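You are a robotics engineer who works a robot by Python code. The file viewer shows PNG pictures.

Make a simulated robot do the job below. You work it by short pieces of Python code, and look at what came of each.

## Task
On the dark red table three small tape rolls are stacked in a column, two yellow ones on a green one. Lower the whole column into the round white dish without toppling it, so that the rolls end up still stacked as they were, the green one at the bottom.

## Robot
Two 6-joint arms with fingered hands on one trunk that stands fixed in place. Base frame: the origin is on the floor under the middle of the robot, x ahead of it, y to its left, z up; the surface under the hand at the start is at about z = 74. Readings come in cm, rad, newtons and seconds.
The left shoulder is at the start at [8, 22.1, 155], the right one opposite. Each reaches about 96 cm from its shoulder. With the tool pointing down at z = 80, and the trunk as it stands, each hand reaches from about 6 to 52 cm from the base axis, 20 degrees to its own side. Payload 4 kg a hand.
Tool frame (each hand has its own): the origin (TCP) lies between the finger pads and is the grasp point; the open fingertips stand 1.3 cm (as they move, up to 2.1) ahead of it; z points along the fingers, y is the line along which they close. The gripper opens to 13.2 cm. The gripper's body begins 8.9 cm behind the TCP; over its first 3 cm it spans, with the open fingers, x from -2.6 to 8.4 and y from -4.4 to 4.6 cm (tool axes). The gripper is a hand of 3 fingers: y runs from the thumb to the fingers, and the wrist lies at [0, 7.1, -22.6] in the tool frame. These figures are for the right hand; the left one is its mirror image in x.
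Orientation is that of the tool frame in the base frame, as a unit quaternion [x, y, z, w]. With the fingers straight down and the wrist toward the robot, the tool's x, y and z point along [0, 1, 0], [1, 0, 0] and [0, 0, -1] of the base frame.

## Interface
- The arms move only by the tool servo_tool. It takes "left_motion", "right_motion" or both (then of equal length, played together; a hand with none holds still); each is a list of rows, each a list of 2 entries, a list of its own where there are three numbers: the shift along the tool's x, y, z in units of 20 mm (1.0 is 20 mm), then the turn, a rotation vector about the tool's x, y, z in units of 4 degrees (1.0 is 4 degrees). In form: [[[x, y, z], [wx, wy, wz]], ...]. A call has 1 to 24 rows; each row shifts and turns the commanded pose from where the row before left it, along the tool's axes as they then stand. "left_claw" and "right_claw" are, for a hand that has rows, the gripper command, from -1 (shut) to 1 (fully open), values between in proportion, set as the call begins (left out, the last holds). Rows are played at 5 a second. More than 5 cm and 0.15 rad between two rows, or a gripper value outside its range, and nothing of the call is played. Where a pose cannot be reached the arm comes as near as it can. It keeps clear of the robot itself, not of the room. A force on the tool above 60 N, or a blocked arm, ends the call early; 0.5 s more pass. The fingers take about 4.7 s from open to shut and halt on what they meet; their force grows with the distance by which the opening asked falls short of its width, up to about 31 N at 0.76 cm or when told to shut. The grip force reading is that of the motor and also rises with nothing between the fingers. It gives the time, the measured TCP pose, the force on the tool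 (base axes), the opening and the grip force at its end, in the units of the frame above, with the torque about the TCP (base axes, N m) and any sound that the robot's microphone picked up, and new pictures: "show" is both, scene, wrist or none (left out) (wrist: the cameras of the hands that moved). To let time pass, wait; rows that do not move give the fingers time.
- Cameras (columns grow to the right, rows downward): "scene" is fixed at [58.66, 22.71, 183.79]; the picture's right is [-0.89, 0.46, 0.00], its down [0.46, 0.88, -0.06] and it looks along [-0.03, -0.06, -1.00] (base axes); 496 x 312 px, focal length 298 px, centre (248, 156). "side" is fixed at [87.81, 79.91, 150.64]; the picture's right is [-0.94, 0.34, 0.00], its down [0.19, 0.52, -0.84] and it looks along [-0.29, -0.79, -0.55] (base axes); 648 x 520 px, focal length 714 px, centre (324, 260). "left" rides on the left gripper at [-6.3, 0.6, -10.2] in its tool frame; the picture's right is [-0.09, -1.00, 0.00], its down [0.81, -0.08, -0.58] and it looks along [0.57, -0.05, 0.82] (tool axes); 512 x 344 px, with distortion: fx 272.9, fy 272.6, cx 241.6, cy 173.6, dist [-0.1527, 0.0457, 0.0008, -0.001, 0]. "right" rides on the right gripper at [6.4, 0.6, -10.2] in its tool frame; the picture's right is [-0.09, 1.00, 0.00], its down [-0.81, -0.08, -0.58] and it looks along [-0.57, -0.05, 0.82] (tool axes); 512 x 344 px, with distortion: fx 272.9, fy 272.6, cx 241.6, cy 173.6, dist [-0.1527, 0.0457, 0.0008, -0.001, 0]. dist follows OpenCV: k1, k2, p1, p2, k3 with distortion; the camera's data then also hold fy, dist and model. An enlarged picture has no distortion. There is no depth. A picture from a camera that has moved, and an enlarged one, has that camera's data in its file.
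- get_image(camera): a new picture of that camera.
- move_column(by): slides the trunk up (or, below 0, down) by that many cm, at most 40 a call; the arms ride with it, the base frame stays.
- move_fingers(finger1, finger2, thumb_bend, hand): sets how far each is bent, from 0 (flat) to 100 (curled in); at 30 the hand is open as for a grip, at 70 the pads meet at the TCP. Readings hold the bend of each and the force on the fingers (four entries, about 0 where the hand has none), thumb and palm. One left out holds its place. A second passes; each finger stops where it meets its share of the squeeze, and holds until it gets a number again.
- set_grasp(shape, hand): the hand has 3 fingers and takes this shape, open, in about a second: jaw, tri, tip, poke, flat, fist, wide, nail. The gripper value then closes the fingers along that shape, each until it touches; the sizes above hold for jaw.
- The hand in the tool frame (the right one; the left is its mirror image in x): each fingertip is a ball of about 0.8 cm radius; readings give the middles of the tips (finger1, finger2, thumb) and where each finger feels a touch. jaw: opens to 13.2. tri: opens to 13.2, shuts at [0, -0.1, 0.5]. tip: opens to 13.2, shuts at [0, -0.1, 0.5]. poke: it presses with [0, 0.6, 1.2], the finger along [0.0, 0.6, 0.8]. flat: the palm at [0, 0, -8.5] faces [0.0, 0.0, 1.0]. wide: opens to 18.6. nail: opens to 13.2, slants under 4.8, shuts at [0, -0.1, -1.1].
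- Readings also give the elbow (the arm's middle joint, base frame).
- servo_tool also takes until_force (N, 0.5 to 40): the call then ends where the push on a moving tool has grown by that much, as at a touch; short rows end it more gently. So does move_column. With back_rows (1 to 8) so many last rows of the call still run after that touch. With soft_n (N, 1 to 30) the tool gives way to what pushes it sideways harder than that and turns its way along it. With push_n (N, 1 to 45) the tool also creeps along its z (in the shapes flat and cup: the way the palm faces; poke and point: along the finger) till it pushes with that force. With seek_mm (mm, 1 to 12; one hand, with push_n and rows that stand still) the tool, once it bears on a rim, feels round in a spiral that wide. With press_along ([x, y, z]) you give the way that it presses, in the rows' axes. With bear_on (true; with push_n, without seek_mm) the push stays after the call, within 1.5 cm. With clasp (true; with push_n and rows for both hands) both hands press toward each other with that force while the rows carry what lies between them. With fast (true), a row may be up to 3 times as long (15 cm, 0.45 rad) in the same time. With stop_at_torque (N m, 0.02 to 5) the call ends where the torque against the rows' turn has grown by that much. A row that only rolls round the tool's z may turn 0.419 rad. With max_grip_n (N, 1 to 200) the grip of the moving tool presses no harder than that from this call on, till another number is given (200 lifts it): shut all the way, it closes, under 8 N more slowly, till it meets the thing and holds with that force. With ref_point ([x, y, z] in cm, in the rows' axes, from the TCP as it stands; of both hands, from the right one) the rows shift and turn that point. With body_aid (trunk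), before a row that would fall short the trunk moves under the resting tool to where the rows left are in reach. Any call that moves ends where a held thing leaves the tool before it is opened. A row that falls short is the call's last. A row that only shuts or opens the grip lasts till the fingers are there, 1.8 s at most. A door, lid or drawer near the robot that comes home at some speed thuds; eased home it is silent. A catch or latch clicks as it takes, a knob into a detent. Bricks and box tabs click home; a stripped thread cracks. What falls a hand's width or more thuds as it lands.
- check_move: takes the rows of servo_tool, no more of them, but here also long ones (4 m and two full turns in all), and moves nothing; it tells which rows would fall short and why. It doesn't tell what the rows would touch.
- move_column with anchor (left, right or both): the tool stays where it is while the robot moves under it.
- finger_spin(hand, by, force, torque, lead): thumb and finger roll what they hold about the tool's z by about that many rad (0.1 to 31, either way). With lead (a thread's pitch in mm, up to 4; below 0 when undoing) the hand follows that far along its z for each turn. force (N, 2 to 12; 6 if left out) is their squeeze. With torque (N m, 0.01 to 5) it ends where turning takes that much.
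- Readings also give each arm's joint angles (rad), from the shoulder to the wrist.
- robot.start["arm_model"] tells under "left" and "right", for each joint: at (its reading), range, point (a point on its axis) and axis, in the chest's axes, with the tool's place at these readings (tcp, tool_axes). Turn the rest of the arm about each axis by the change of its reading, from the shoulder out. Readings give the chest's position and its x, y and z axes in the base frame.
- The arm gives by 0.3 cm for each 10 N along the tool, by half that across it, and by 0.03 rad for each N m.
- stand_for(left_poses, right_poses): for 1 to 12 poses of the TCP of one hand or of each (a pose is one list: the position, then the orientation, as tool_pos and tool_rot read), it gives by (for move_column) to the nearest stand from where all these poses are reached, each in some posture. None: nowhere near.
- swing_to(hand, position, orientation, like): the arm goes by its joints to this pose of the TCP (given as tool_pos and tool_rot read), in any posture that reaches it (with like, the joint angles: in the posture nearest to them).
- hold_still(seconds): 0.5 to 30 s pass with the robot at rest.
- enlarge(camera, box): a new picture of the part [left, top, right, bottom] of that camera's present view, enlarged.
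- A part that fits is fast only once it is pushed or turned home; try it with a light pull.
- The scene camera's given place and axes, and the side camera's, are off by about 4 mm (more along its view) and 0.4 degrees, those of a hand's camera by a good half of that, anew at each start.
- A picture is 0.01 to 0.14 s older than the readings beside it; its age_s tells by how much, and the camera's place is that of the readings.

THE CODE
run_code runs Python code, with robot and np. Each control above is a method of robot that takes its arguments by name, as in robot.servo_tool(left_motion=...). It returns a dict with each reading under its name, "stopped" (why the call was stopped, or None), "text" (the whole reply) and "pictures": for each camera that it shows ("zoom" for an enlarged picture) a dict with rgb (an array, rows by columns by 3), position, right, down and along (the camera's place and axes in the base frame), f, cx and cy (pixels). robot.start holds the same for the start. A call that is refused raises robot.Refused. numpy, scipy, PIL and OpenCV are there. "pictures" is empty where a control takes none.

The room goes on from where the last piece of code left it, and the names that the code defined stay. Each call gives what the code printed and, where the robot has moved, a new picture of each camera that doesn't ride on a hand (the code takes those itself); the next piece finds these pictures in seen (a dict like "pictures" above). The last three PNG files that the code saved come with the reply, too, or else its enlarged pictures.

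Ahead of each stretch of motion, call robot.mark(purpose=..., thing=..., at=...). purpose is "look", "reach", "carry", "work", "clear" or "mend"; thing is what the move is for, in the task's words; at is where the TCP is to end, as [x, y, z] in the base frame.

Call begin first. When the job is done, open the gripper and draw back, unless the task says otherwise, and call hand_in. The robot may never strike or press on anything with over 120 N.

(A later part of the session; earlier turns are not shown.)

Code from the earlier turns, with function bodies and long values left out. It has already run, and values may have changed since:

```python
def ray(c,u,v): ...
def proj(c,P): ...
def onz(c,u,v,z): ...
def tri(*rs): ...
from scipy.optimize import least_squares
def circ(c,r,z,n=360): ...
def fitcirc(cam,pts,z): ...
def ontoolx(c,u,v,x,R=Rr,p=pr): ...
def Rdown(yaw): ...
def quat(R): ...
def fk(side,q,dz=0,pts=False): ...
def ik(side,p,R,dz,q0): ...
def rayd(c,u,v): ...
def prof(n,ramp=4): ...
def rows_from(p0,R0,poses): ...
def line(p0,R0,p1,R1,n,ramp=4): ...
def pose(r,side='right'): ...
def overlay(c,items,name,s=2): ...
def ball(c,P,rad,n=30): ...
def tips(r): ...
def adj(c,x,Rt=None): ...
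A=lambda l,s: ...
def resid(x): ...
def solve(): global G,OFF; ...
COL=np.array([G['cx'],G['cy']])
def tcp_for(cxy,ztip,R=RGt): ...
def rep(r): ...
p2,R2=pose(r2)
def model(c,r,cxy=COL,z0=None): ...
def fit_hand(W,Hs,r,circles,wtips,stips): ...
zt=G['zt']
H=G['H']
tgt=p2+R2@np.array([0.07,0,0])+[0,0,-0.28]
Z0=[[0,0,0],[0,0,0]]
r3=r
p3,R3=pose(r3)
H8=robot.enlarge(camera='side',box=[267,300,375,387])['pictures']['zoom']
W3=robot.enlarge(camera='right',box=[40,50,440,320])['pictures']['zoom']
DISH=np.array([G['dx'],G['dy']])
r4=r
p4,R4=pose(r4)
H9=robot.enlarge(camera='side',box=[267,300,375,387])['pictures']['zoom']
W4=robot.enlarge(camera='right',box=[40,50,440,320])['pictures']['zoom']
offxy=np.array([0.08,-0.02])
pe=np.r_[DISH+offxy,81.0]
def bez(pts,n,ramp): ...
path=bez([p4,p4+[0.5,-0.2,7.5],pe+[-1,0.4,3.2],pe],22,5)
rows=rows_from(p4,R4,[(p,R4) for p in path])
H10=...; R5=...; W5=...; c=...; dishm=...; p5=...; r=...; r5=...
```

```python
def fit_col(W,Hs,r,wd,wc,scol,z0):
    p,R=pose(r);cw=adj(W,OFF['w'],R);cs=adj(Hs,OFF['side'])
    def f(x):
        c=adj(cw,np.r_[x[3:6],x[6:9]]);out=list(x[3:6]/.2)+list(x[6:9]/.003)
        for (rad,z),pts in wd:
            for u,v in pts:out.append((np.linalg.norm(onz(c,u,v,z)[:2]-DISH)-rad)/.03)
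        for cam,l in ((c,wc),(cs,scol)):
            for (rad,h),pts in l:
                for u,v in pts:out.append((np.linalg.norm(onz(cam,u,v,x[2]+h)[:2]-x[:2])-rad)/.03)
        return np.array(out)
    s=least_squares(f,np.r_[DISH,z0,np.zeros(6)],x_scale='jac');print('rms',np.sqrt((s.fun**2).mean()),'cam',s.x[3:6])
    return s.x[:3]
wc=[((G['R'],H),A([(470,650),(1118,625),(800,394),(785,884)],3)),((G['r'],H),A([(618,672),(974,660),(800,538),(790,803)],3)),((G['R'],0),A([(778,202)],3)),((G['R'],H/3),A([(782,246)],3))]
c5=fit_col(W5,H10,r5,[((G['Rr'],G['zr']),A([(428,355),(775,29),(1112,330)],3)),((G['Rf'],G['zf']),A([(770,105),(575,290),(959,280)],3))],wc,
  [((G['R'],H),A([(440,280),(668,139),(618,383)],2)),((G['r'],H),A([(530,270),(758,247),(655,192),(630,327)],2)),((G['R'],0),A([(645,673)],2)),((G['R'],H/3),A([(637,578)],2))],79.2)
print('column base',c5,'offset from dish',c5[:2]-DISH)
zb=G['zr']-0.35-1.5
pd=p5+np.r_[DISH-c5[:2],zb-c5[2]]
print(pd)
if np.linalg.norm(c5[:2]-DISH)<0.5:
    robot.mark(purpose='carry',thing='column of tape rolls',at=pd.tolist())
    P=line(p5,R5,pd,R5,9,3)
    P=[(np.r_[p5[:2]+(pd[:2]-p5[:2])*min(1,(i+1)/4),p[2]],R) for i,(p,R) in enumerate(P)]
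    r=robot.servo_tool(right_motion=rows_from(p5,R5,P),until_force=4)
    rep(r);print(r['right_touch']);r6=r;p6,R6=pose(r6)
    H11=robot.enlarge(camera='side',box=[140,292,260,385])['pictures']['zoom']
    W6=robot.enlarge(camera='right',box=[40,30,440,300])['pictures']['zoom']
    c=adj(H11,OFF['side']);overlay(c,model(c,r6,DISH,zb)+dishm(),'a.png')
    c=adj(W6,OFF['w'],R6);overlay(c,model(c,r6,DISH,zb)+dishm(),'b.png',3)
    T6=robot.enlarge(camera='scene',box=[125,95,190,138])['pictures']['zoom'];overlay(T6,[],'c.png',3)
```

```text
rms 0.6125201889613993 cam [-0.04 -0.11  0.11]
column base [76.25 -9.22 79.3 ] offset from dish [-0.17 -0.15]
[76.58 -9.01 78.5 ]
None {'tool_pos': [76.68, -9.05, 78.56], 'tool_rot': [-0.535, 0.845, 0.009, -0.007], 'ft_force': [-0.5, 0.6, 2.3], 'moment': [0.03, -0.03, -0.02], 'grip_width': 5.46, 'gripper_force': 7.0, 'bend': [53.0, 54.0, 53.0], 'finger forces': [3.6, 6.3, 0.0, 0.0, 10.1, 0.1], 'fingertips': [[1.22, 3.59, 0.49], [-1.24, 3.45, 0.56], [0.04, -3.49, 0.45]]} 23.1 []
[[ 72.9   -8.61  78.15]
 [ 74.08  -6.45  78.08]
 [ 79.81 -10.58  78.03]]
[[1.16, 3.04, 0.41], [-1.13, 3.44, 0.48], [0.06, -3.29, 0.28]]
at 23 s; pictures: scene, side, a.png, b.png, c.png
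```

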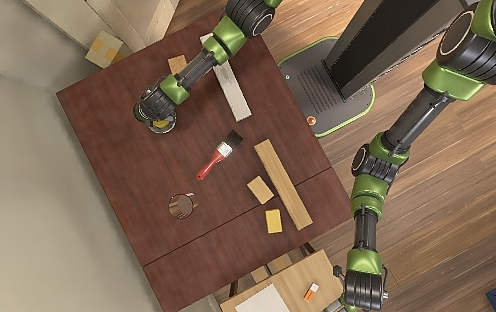

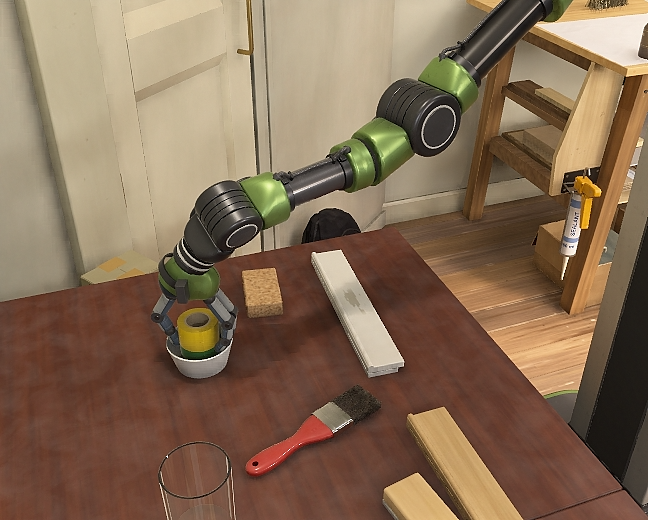

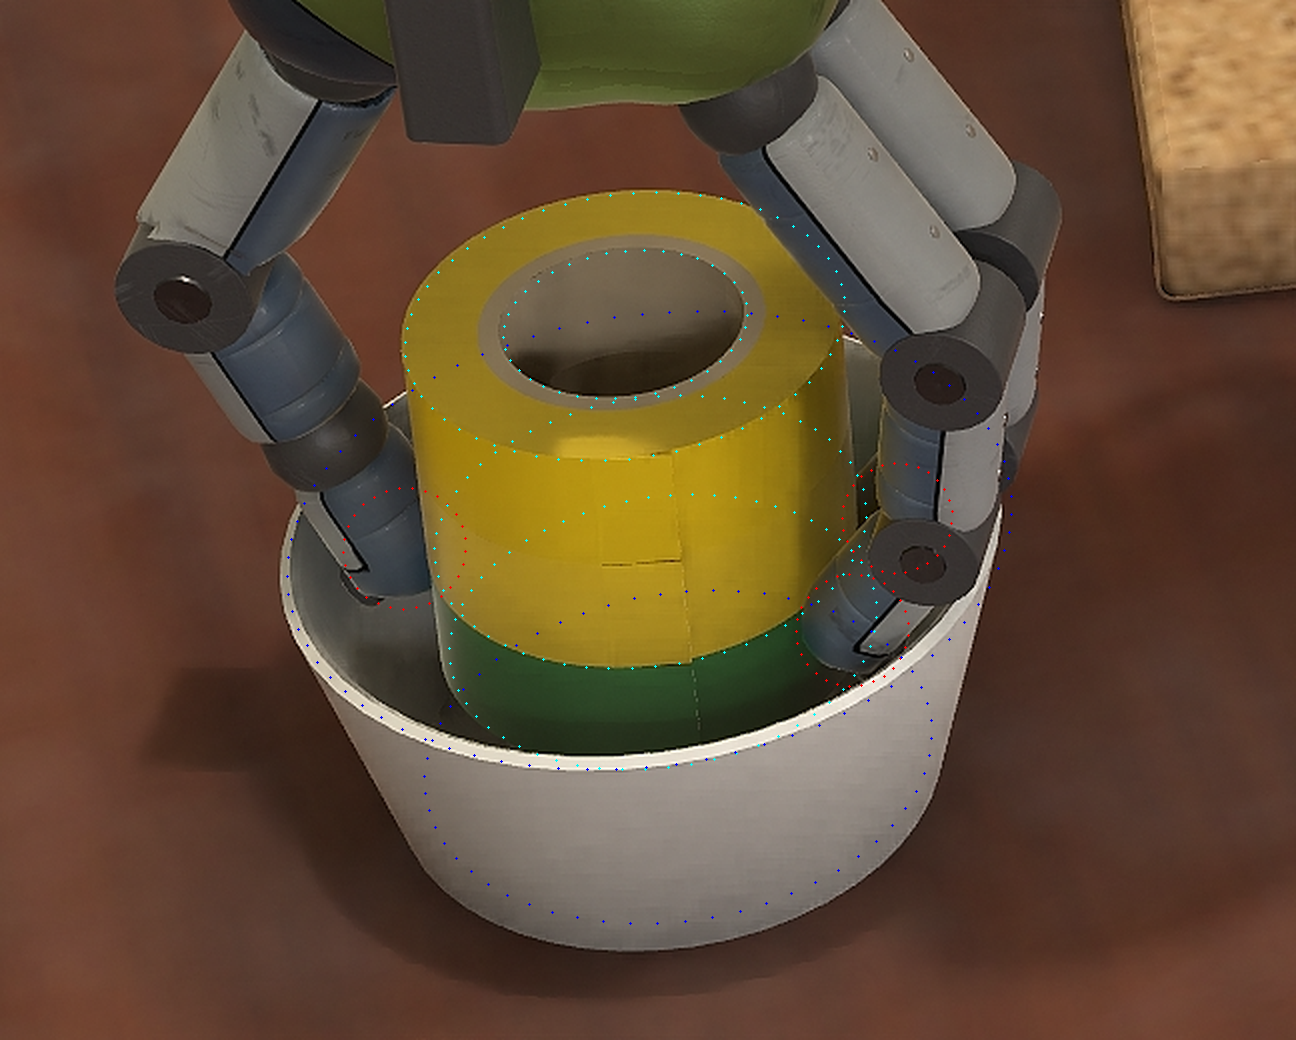

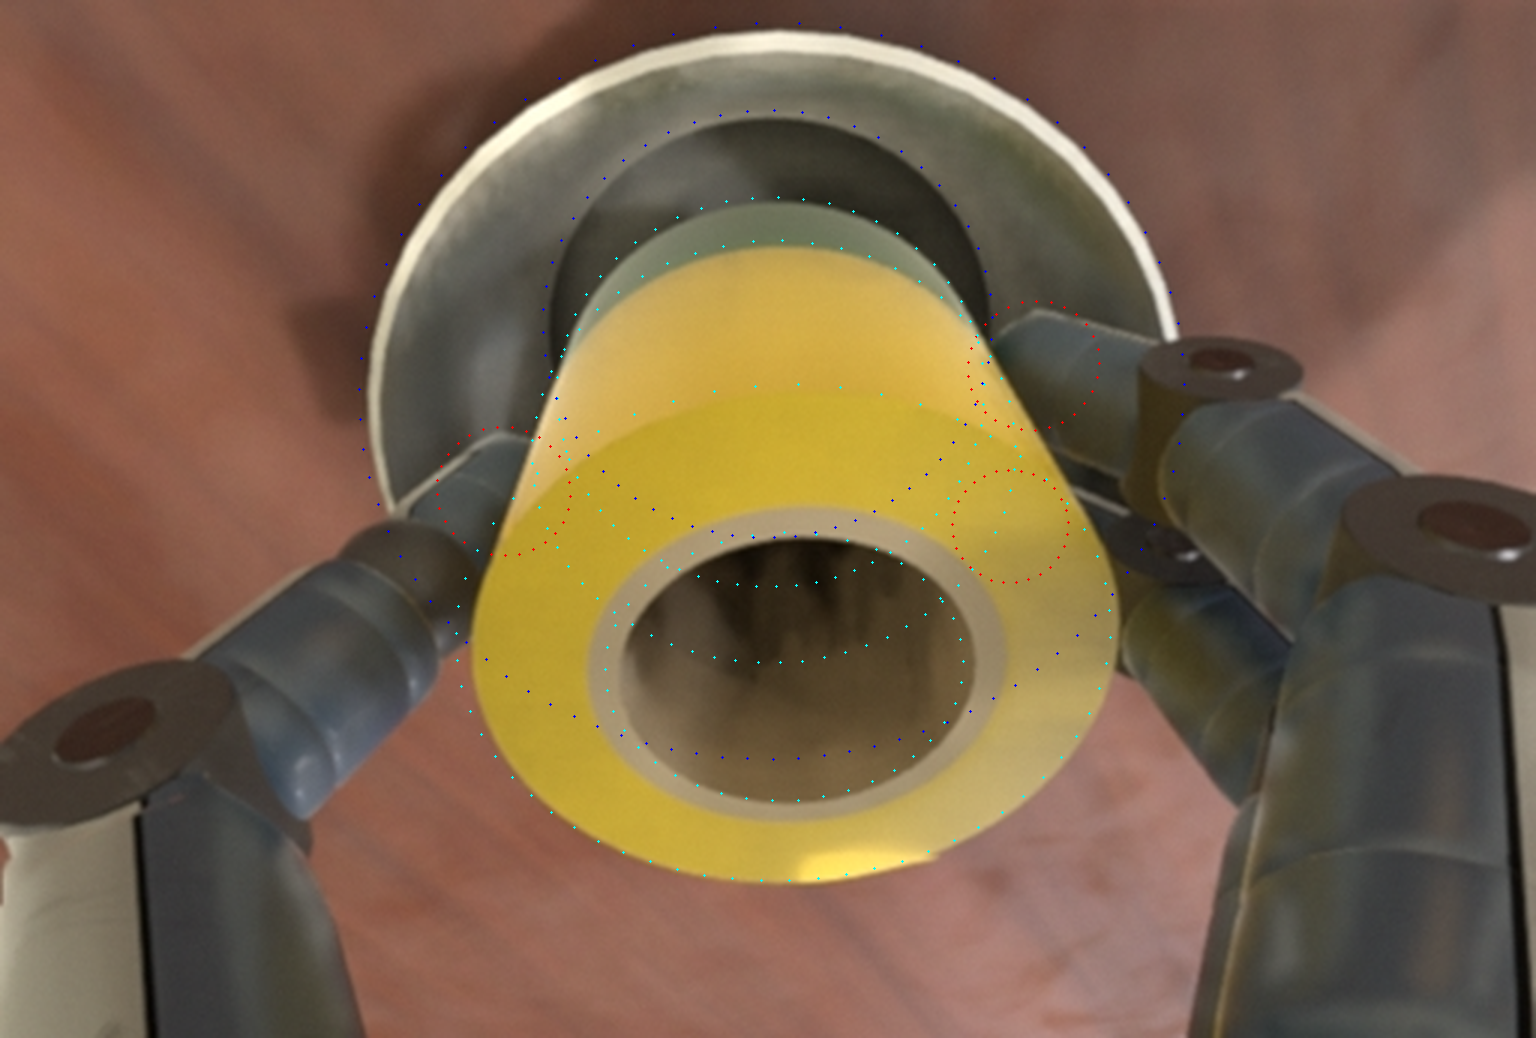

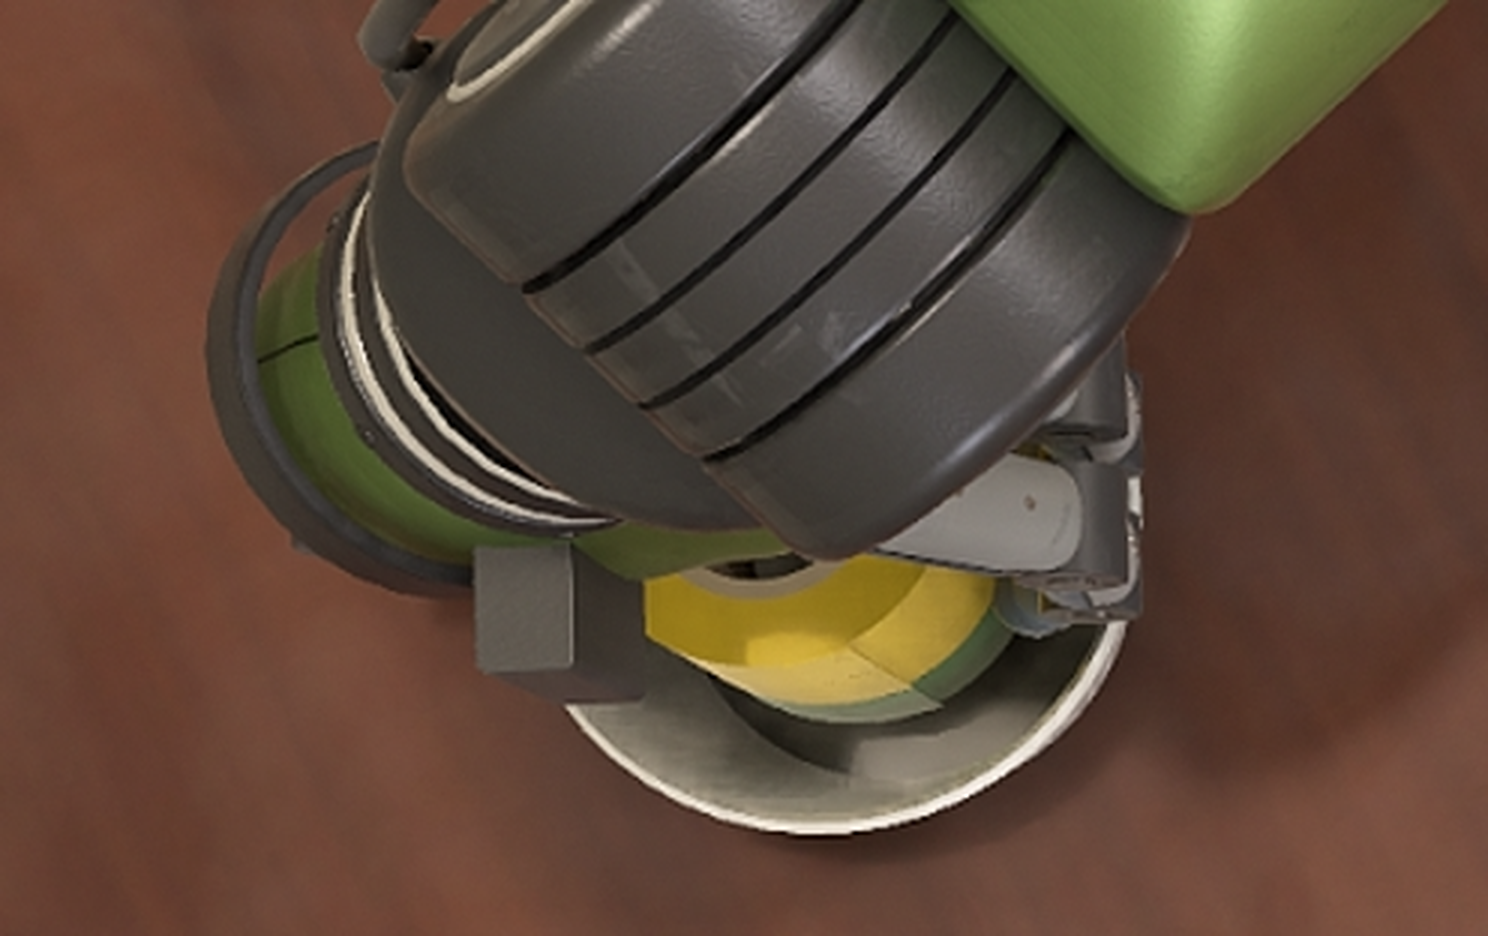

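```python
robot.mark(purpose='carry',thing='column of tape rolls',at=(p6+[0,0,0.3]).tolist())
r=robot.servo_tool(right_motion=rows_from(p6,R6,[(p6+[0,0,0.15],R6),(p6+[0,0,0.3],R6)])+[Z0]*2)
rep(r);print(r['right_touch'],r.get('right_mean force'));r7=r;p7,R7=pose(r7)
H12=robot.enlarge(camera='side',box=[140,292,260,385])['pictures']['zoom']
W7=robot.enlarge(camera='right',box=[40,30,440,300])['pictures']['zoom']
c=adj(H12,OFF['side']);overlay(c,model(c,r7,DISH,zb+.3)+dishm(),'a.png')
c=adj(W7,OFF['w'],R7);overlay(c,model(c,r7,DISH,zb+.3)+dishm(),'b.png',3)
```

```text
None {'tool_pos': [76.6, -8.98, 78.76], 'tool_rot': [-0.535, 0.845, 0.009, -0.008], 'ft_force': [0.3, -0.2, -0.9], 'moment': [0.02, 0.01, 0.01], 'grip_width': 5.49, 'gripper_force': 7.0, 'bend': [53.0, 54.0, 53.0], 'finger forces': [3.3, 3.6, 0.0, 0.0, 6.6, 0.0], 'fingertips': [[1.22, 3.59, 0.49], [-1.24, 3.45, 0.56], [0.01, -3.63, 0.43]]} 24.0 []
[[ 72.82  -8.54  78.36]
 [ 74.    -6.38  78.28]
 [ 79.87 -10.54  78.24]]
[[1.03, 3.04, 0.38], [-0.85, 2.91, 0.5], [0.12, -2.85, 0.37]] [-0.01, 0.04, -0.57]
at 24 s; pictures: scene, side, a.png, b.png
```

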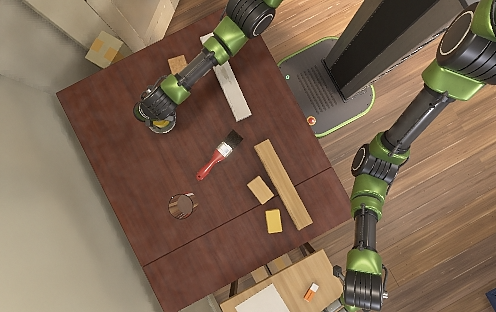

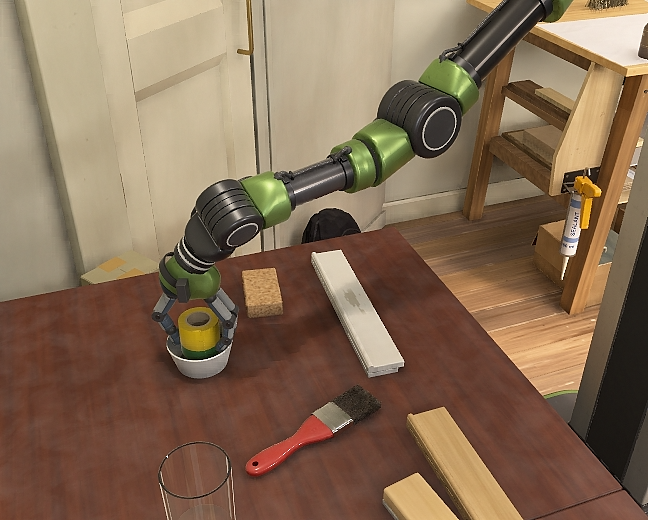

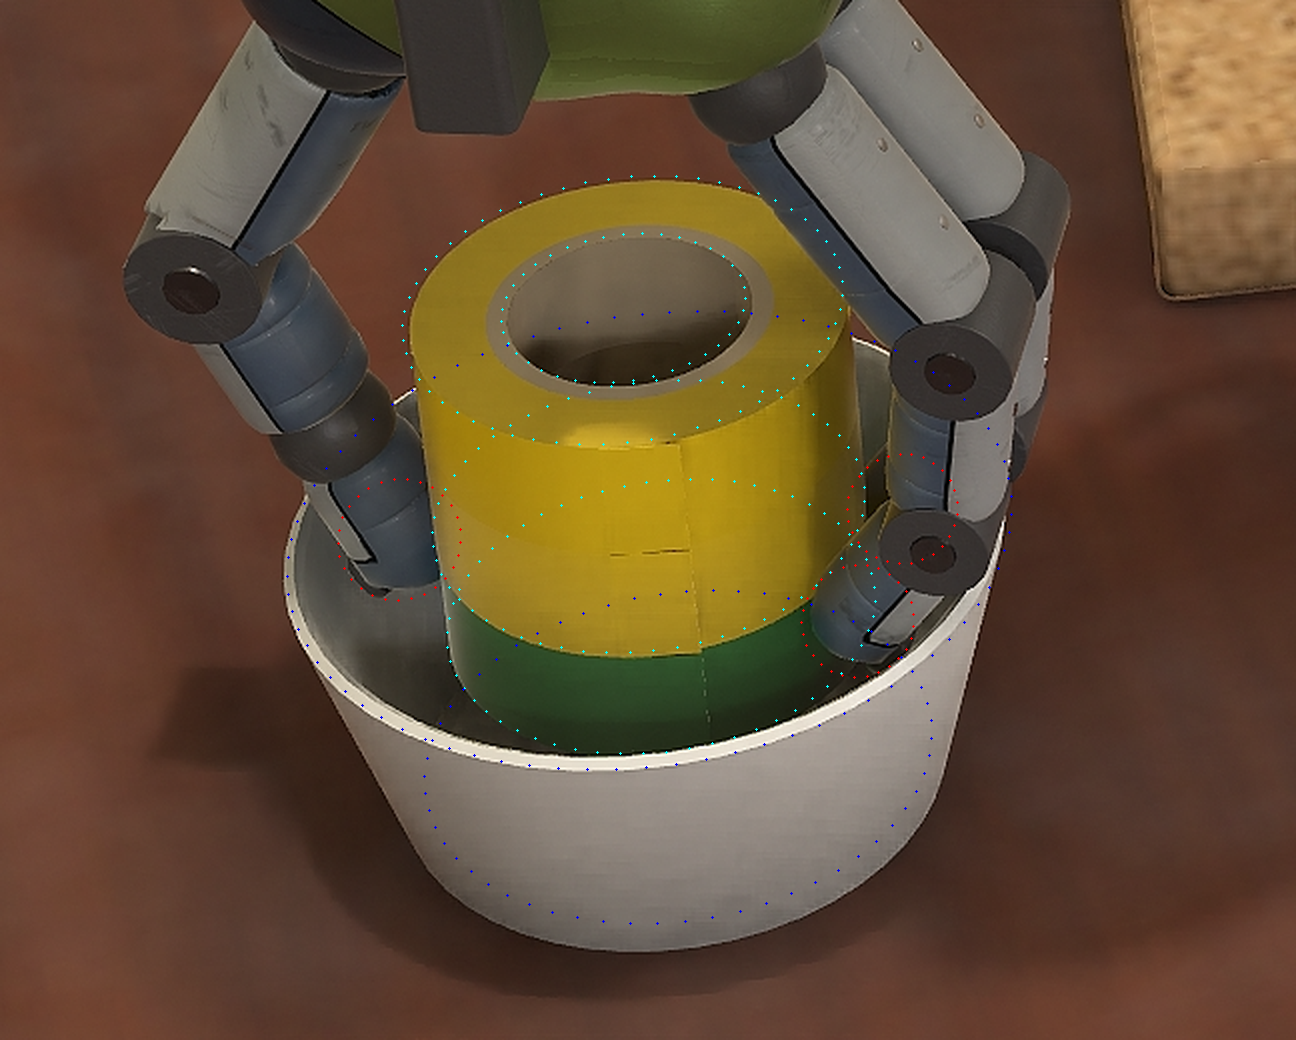

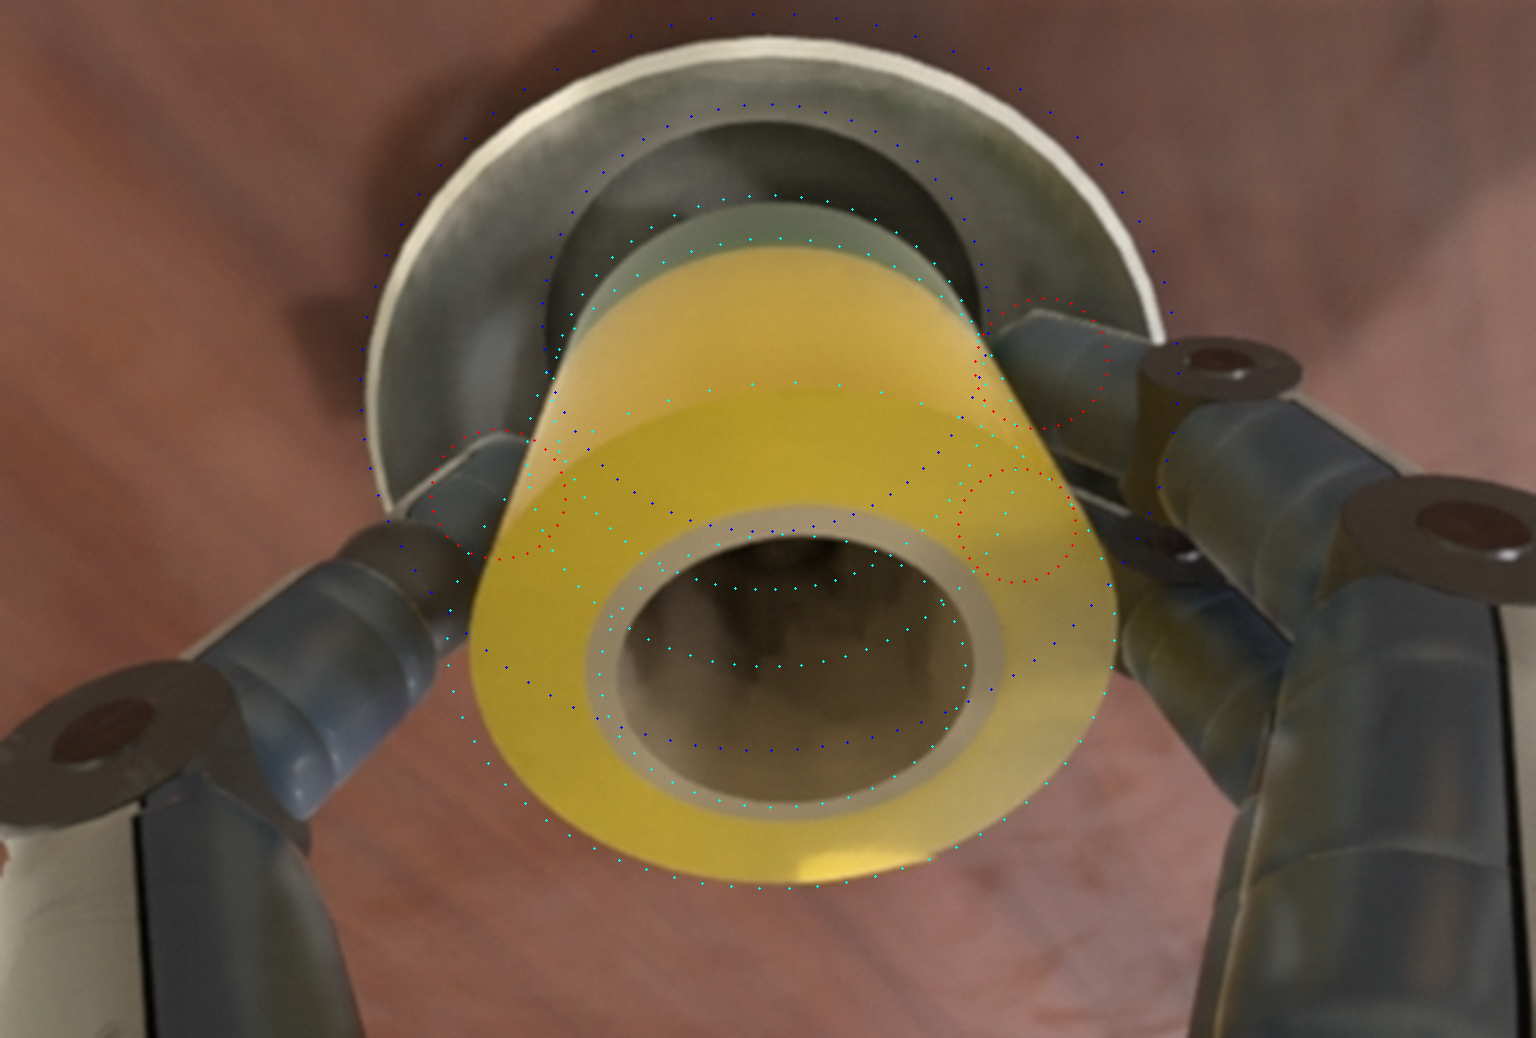

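```python
robot.mark(purpose='clear',thing='column of tape rolls',at=(p7+[0,0,0.25]).tolist())
r=robot.servo_tool(right_motion=rows_from(p7,R7,[(p7+[0,0,0.25],R7)]))
rep(r)
r=robot.servo_tool(right_motion=[Z0]*3,right_claw=-0.04)
rep(r);print(r['text']);r8=r;p8,R8=pose(r8)
H13=robot.enlarge(camera='side',box=[140,292,260,385])['pictures']['zoom']
W8=robot.enlarge(camera='right',box=[40,30,440,300])['pictures']['zoom']
c=adj(H13,OFF['side']);overlay(c,model(c,r8,DISH,G['zf'])+dishm(),'a.png')
c=adj(W8,OFF['w'],R8);overlay(c,model(c,r8,DISH,G['zf'])+dishm(),'b.png',3)
```

```text
None {'tool_pos': [76.44, -8.91, 79.14], 'tool_rot': [-0.535, 0.845, 0.009, -0.007], 'ft_force': [-0.1, 0.1, -1.1], 'moment': [-0.03, 0.0, -0.01], 'grip_width': 5.49, 'gripper_force': 7.1, 'bend': [53.0, 54.0, 53.0], 'finger forces': [3.4, 3.5, 0.0, 0.0, 6.6, 0.0], 'fingertips': [[1.22, 3.59, 0.49], [-1.24, 3.45, 0.56], [0.01, -3.63, 0.43]]} 24.5 []
[[ 72.66  -8.47  78.73]
 [ 73.84  -6.31  78.66]
 [ 79.71 -10.47  78.63]]
None {'tool_pos': [76.44, -8.91, 79.19], 'tool_rot': [-0.535, 0.845, 0.009, -0.007], 'ft_force': [-0.2, 0.0, 0.7], 'moment': [0.01, -0.02, 0.01], 'grip_width': 6.03, 'gripper_force': 0.0, 'bend': [52.0, 52.0, 50.0], 'finger forces': [1.2, 2.3, 0.1, 0.0, 3.2, 0.1], 'fingertips': [[1.19, 3.87, 0.37], [-1.17, 3.77, 0.5], [0.02, -3.93, 0.24]]} 26.3 []
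[[ 72.43  -8.33  78.91]
 [ 73.52  -6.24  78.77]
 [ 79.98 -10.61  78.86]]
time_s: 26.3
left_tool_pos: [54.18, 68.12, 98.35]
left_tool_rot: [0.666, 0.639, 0.383, 0.02]
left_ft_force: [-0.1, -0.6, -0.2]
left_mean force: [-0.13, 0.08, -0.11]
left_moment: [0.0, 0.0, 0.01]
left_grip_width: 13.19
left_gripper_force: 0.1
left_shape: jaw
left_bend: [30.0, 30.0, 30.0]
left_finger forces: [0.0, 0.1, 0.1, 0.0, 0.0, 0.1]
left_fingertips: [[-1.14, 7.34, 0.53], [1.18, 7.38, 0.49], [0.02, -7.54, 0.42]]
left_joint angles: [0.71, 0.555, 0.0, 1.674, -0.49, -1.944, -0.815]
left_elbow: [25.4, 37.11, 100.42]
right_tool_pos: [76.44, -8.91, 79.19]
right_tool_rot: [-0.535, 0.845, 0.009, -0.007]
right_ft_force: [-0.2, 0.0, 0.7]
right_mean force: [0.23, 0.0, 0.09]
right_moment: [0.01, -0.02, 0.01]
right_grip_width: 6.03
right_gripper_force: 0.0
right_shape: jaw
right_bend: [52.0, 52.0, 50.0]
right_finger forces: [1.2, 2.3, 0.1, 0.0, 3.2, 0.1]
right_fingertips: [[1.19, 3.87, 0.37], [-1.17, 3.77, 0.5], [0.02, -3.93, 0.24]]
right_touch: [[1.63, 4.5, 0.82], [-1.6, 4.43, 0.95], [0.01, -4.8, 0.41]]
right_joint angles: [-0.25, 0.834, 0.0, 0.679, -0.489, -1.018, -2.295]
right_elbow: [37.37, -14.67, 107.54]
right joints allow a turn about the tool's z of: [0.349, -0.524]
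trunk travel left (down, up): [-55.3, 28.7]
chest position: [0.43, 0.2, 130.16]
chest axes: [[1.0, 0.0, -0.0033], [0.0, 1.0, -0.0014], [0.0033, 0.0014, 1.0]]
at 26 s; pictures: scene, side, a.png, b.png
```

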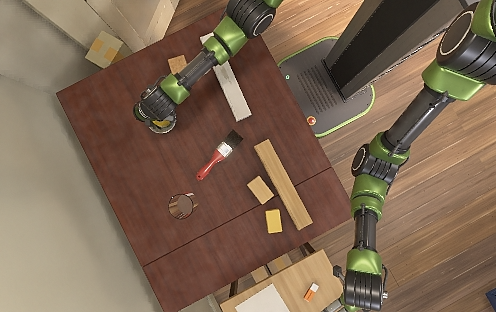

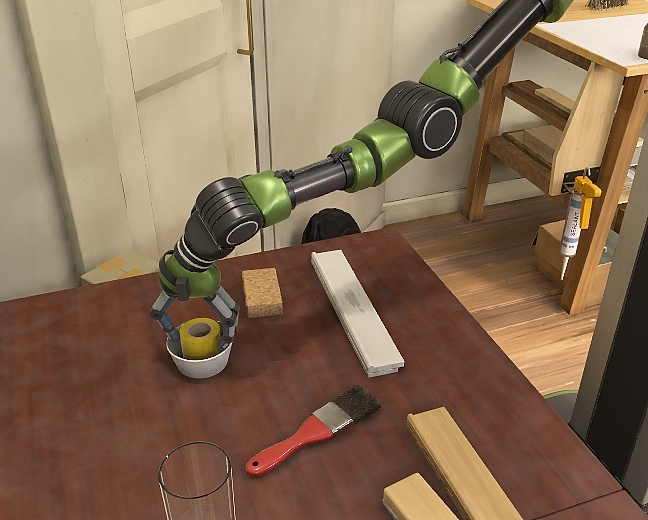

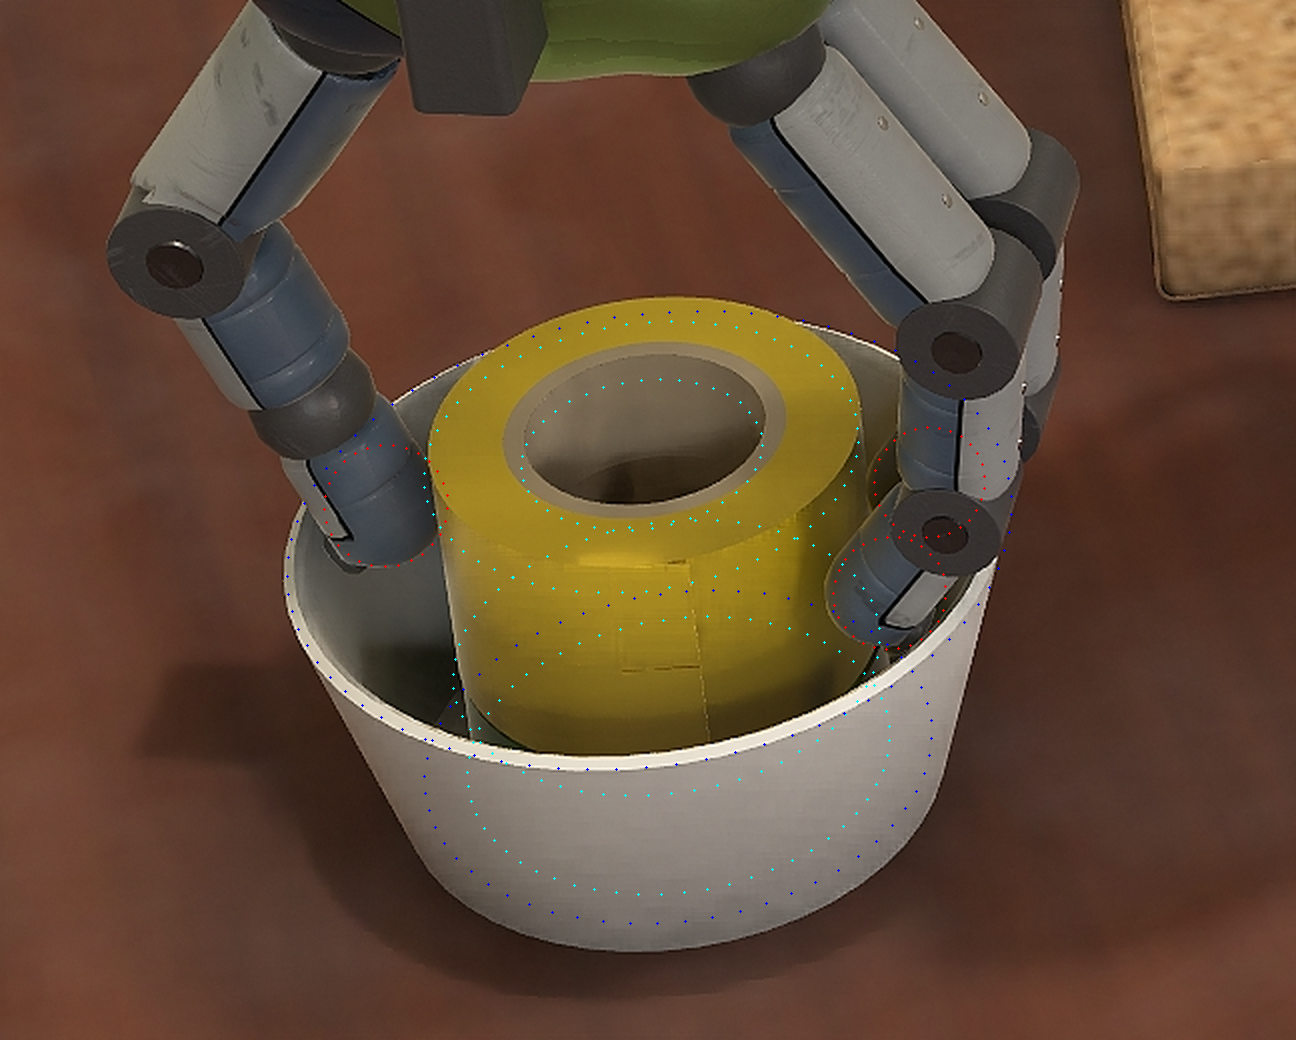

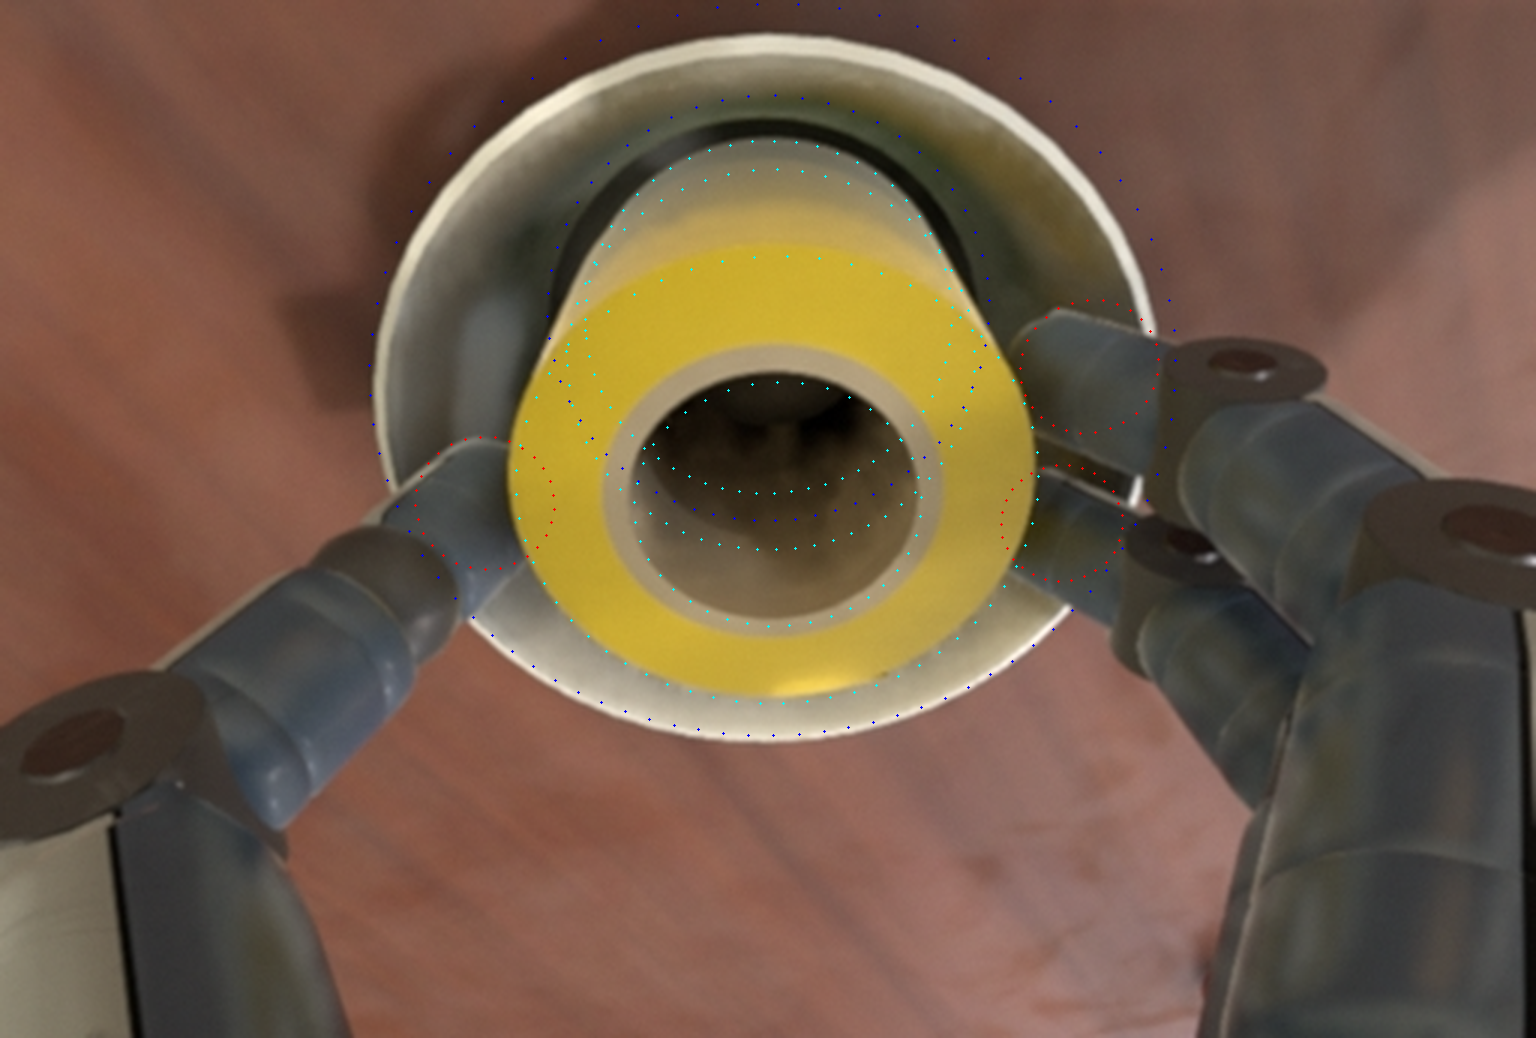

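```python
Ha=robot.enlarge(camera='side',box=[160,310,240,380])['pictures']['zoom'];overlay(Ha,[],'a.png',2)
Wa=robot.enlarge(camera='right',box=[170,50,310,144])['pictures']['zoom'];overlay(Wa,[],'b.png',3)
Ta=robot.enlarge(camera='scene',box=[140,108,184,137])['pictures']['zoom'];overlay(Ta,[],'c.png',3)
c8=fit_col(W8,H13,r8,[((G['Rr'],G['zr']),A([(372,390),(770,33),(765,743)],3))],[((G['R'],H),A([(508,475),(1037,460),(775,242),(770,697)],3)),((G['r'],H),A([(628,497),(918,490),(775,371),(772,619)],3))],
  [((G['R'],H),A([(428,455),(672,296),(861,410)],2)),((G['r'],H),A([(524,440),(766,418),(660,353),(630,505)],2))],74.5)
print(c8)
```

```text
rms 0.5970146507013585 cam [-0.12 -0.22  0.07]
[76.26 -9.47 74.46]
at 26 s; pictures: a.png, b.png, c.png
```

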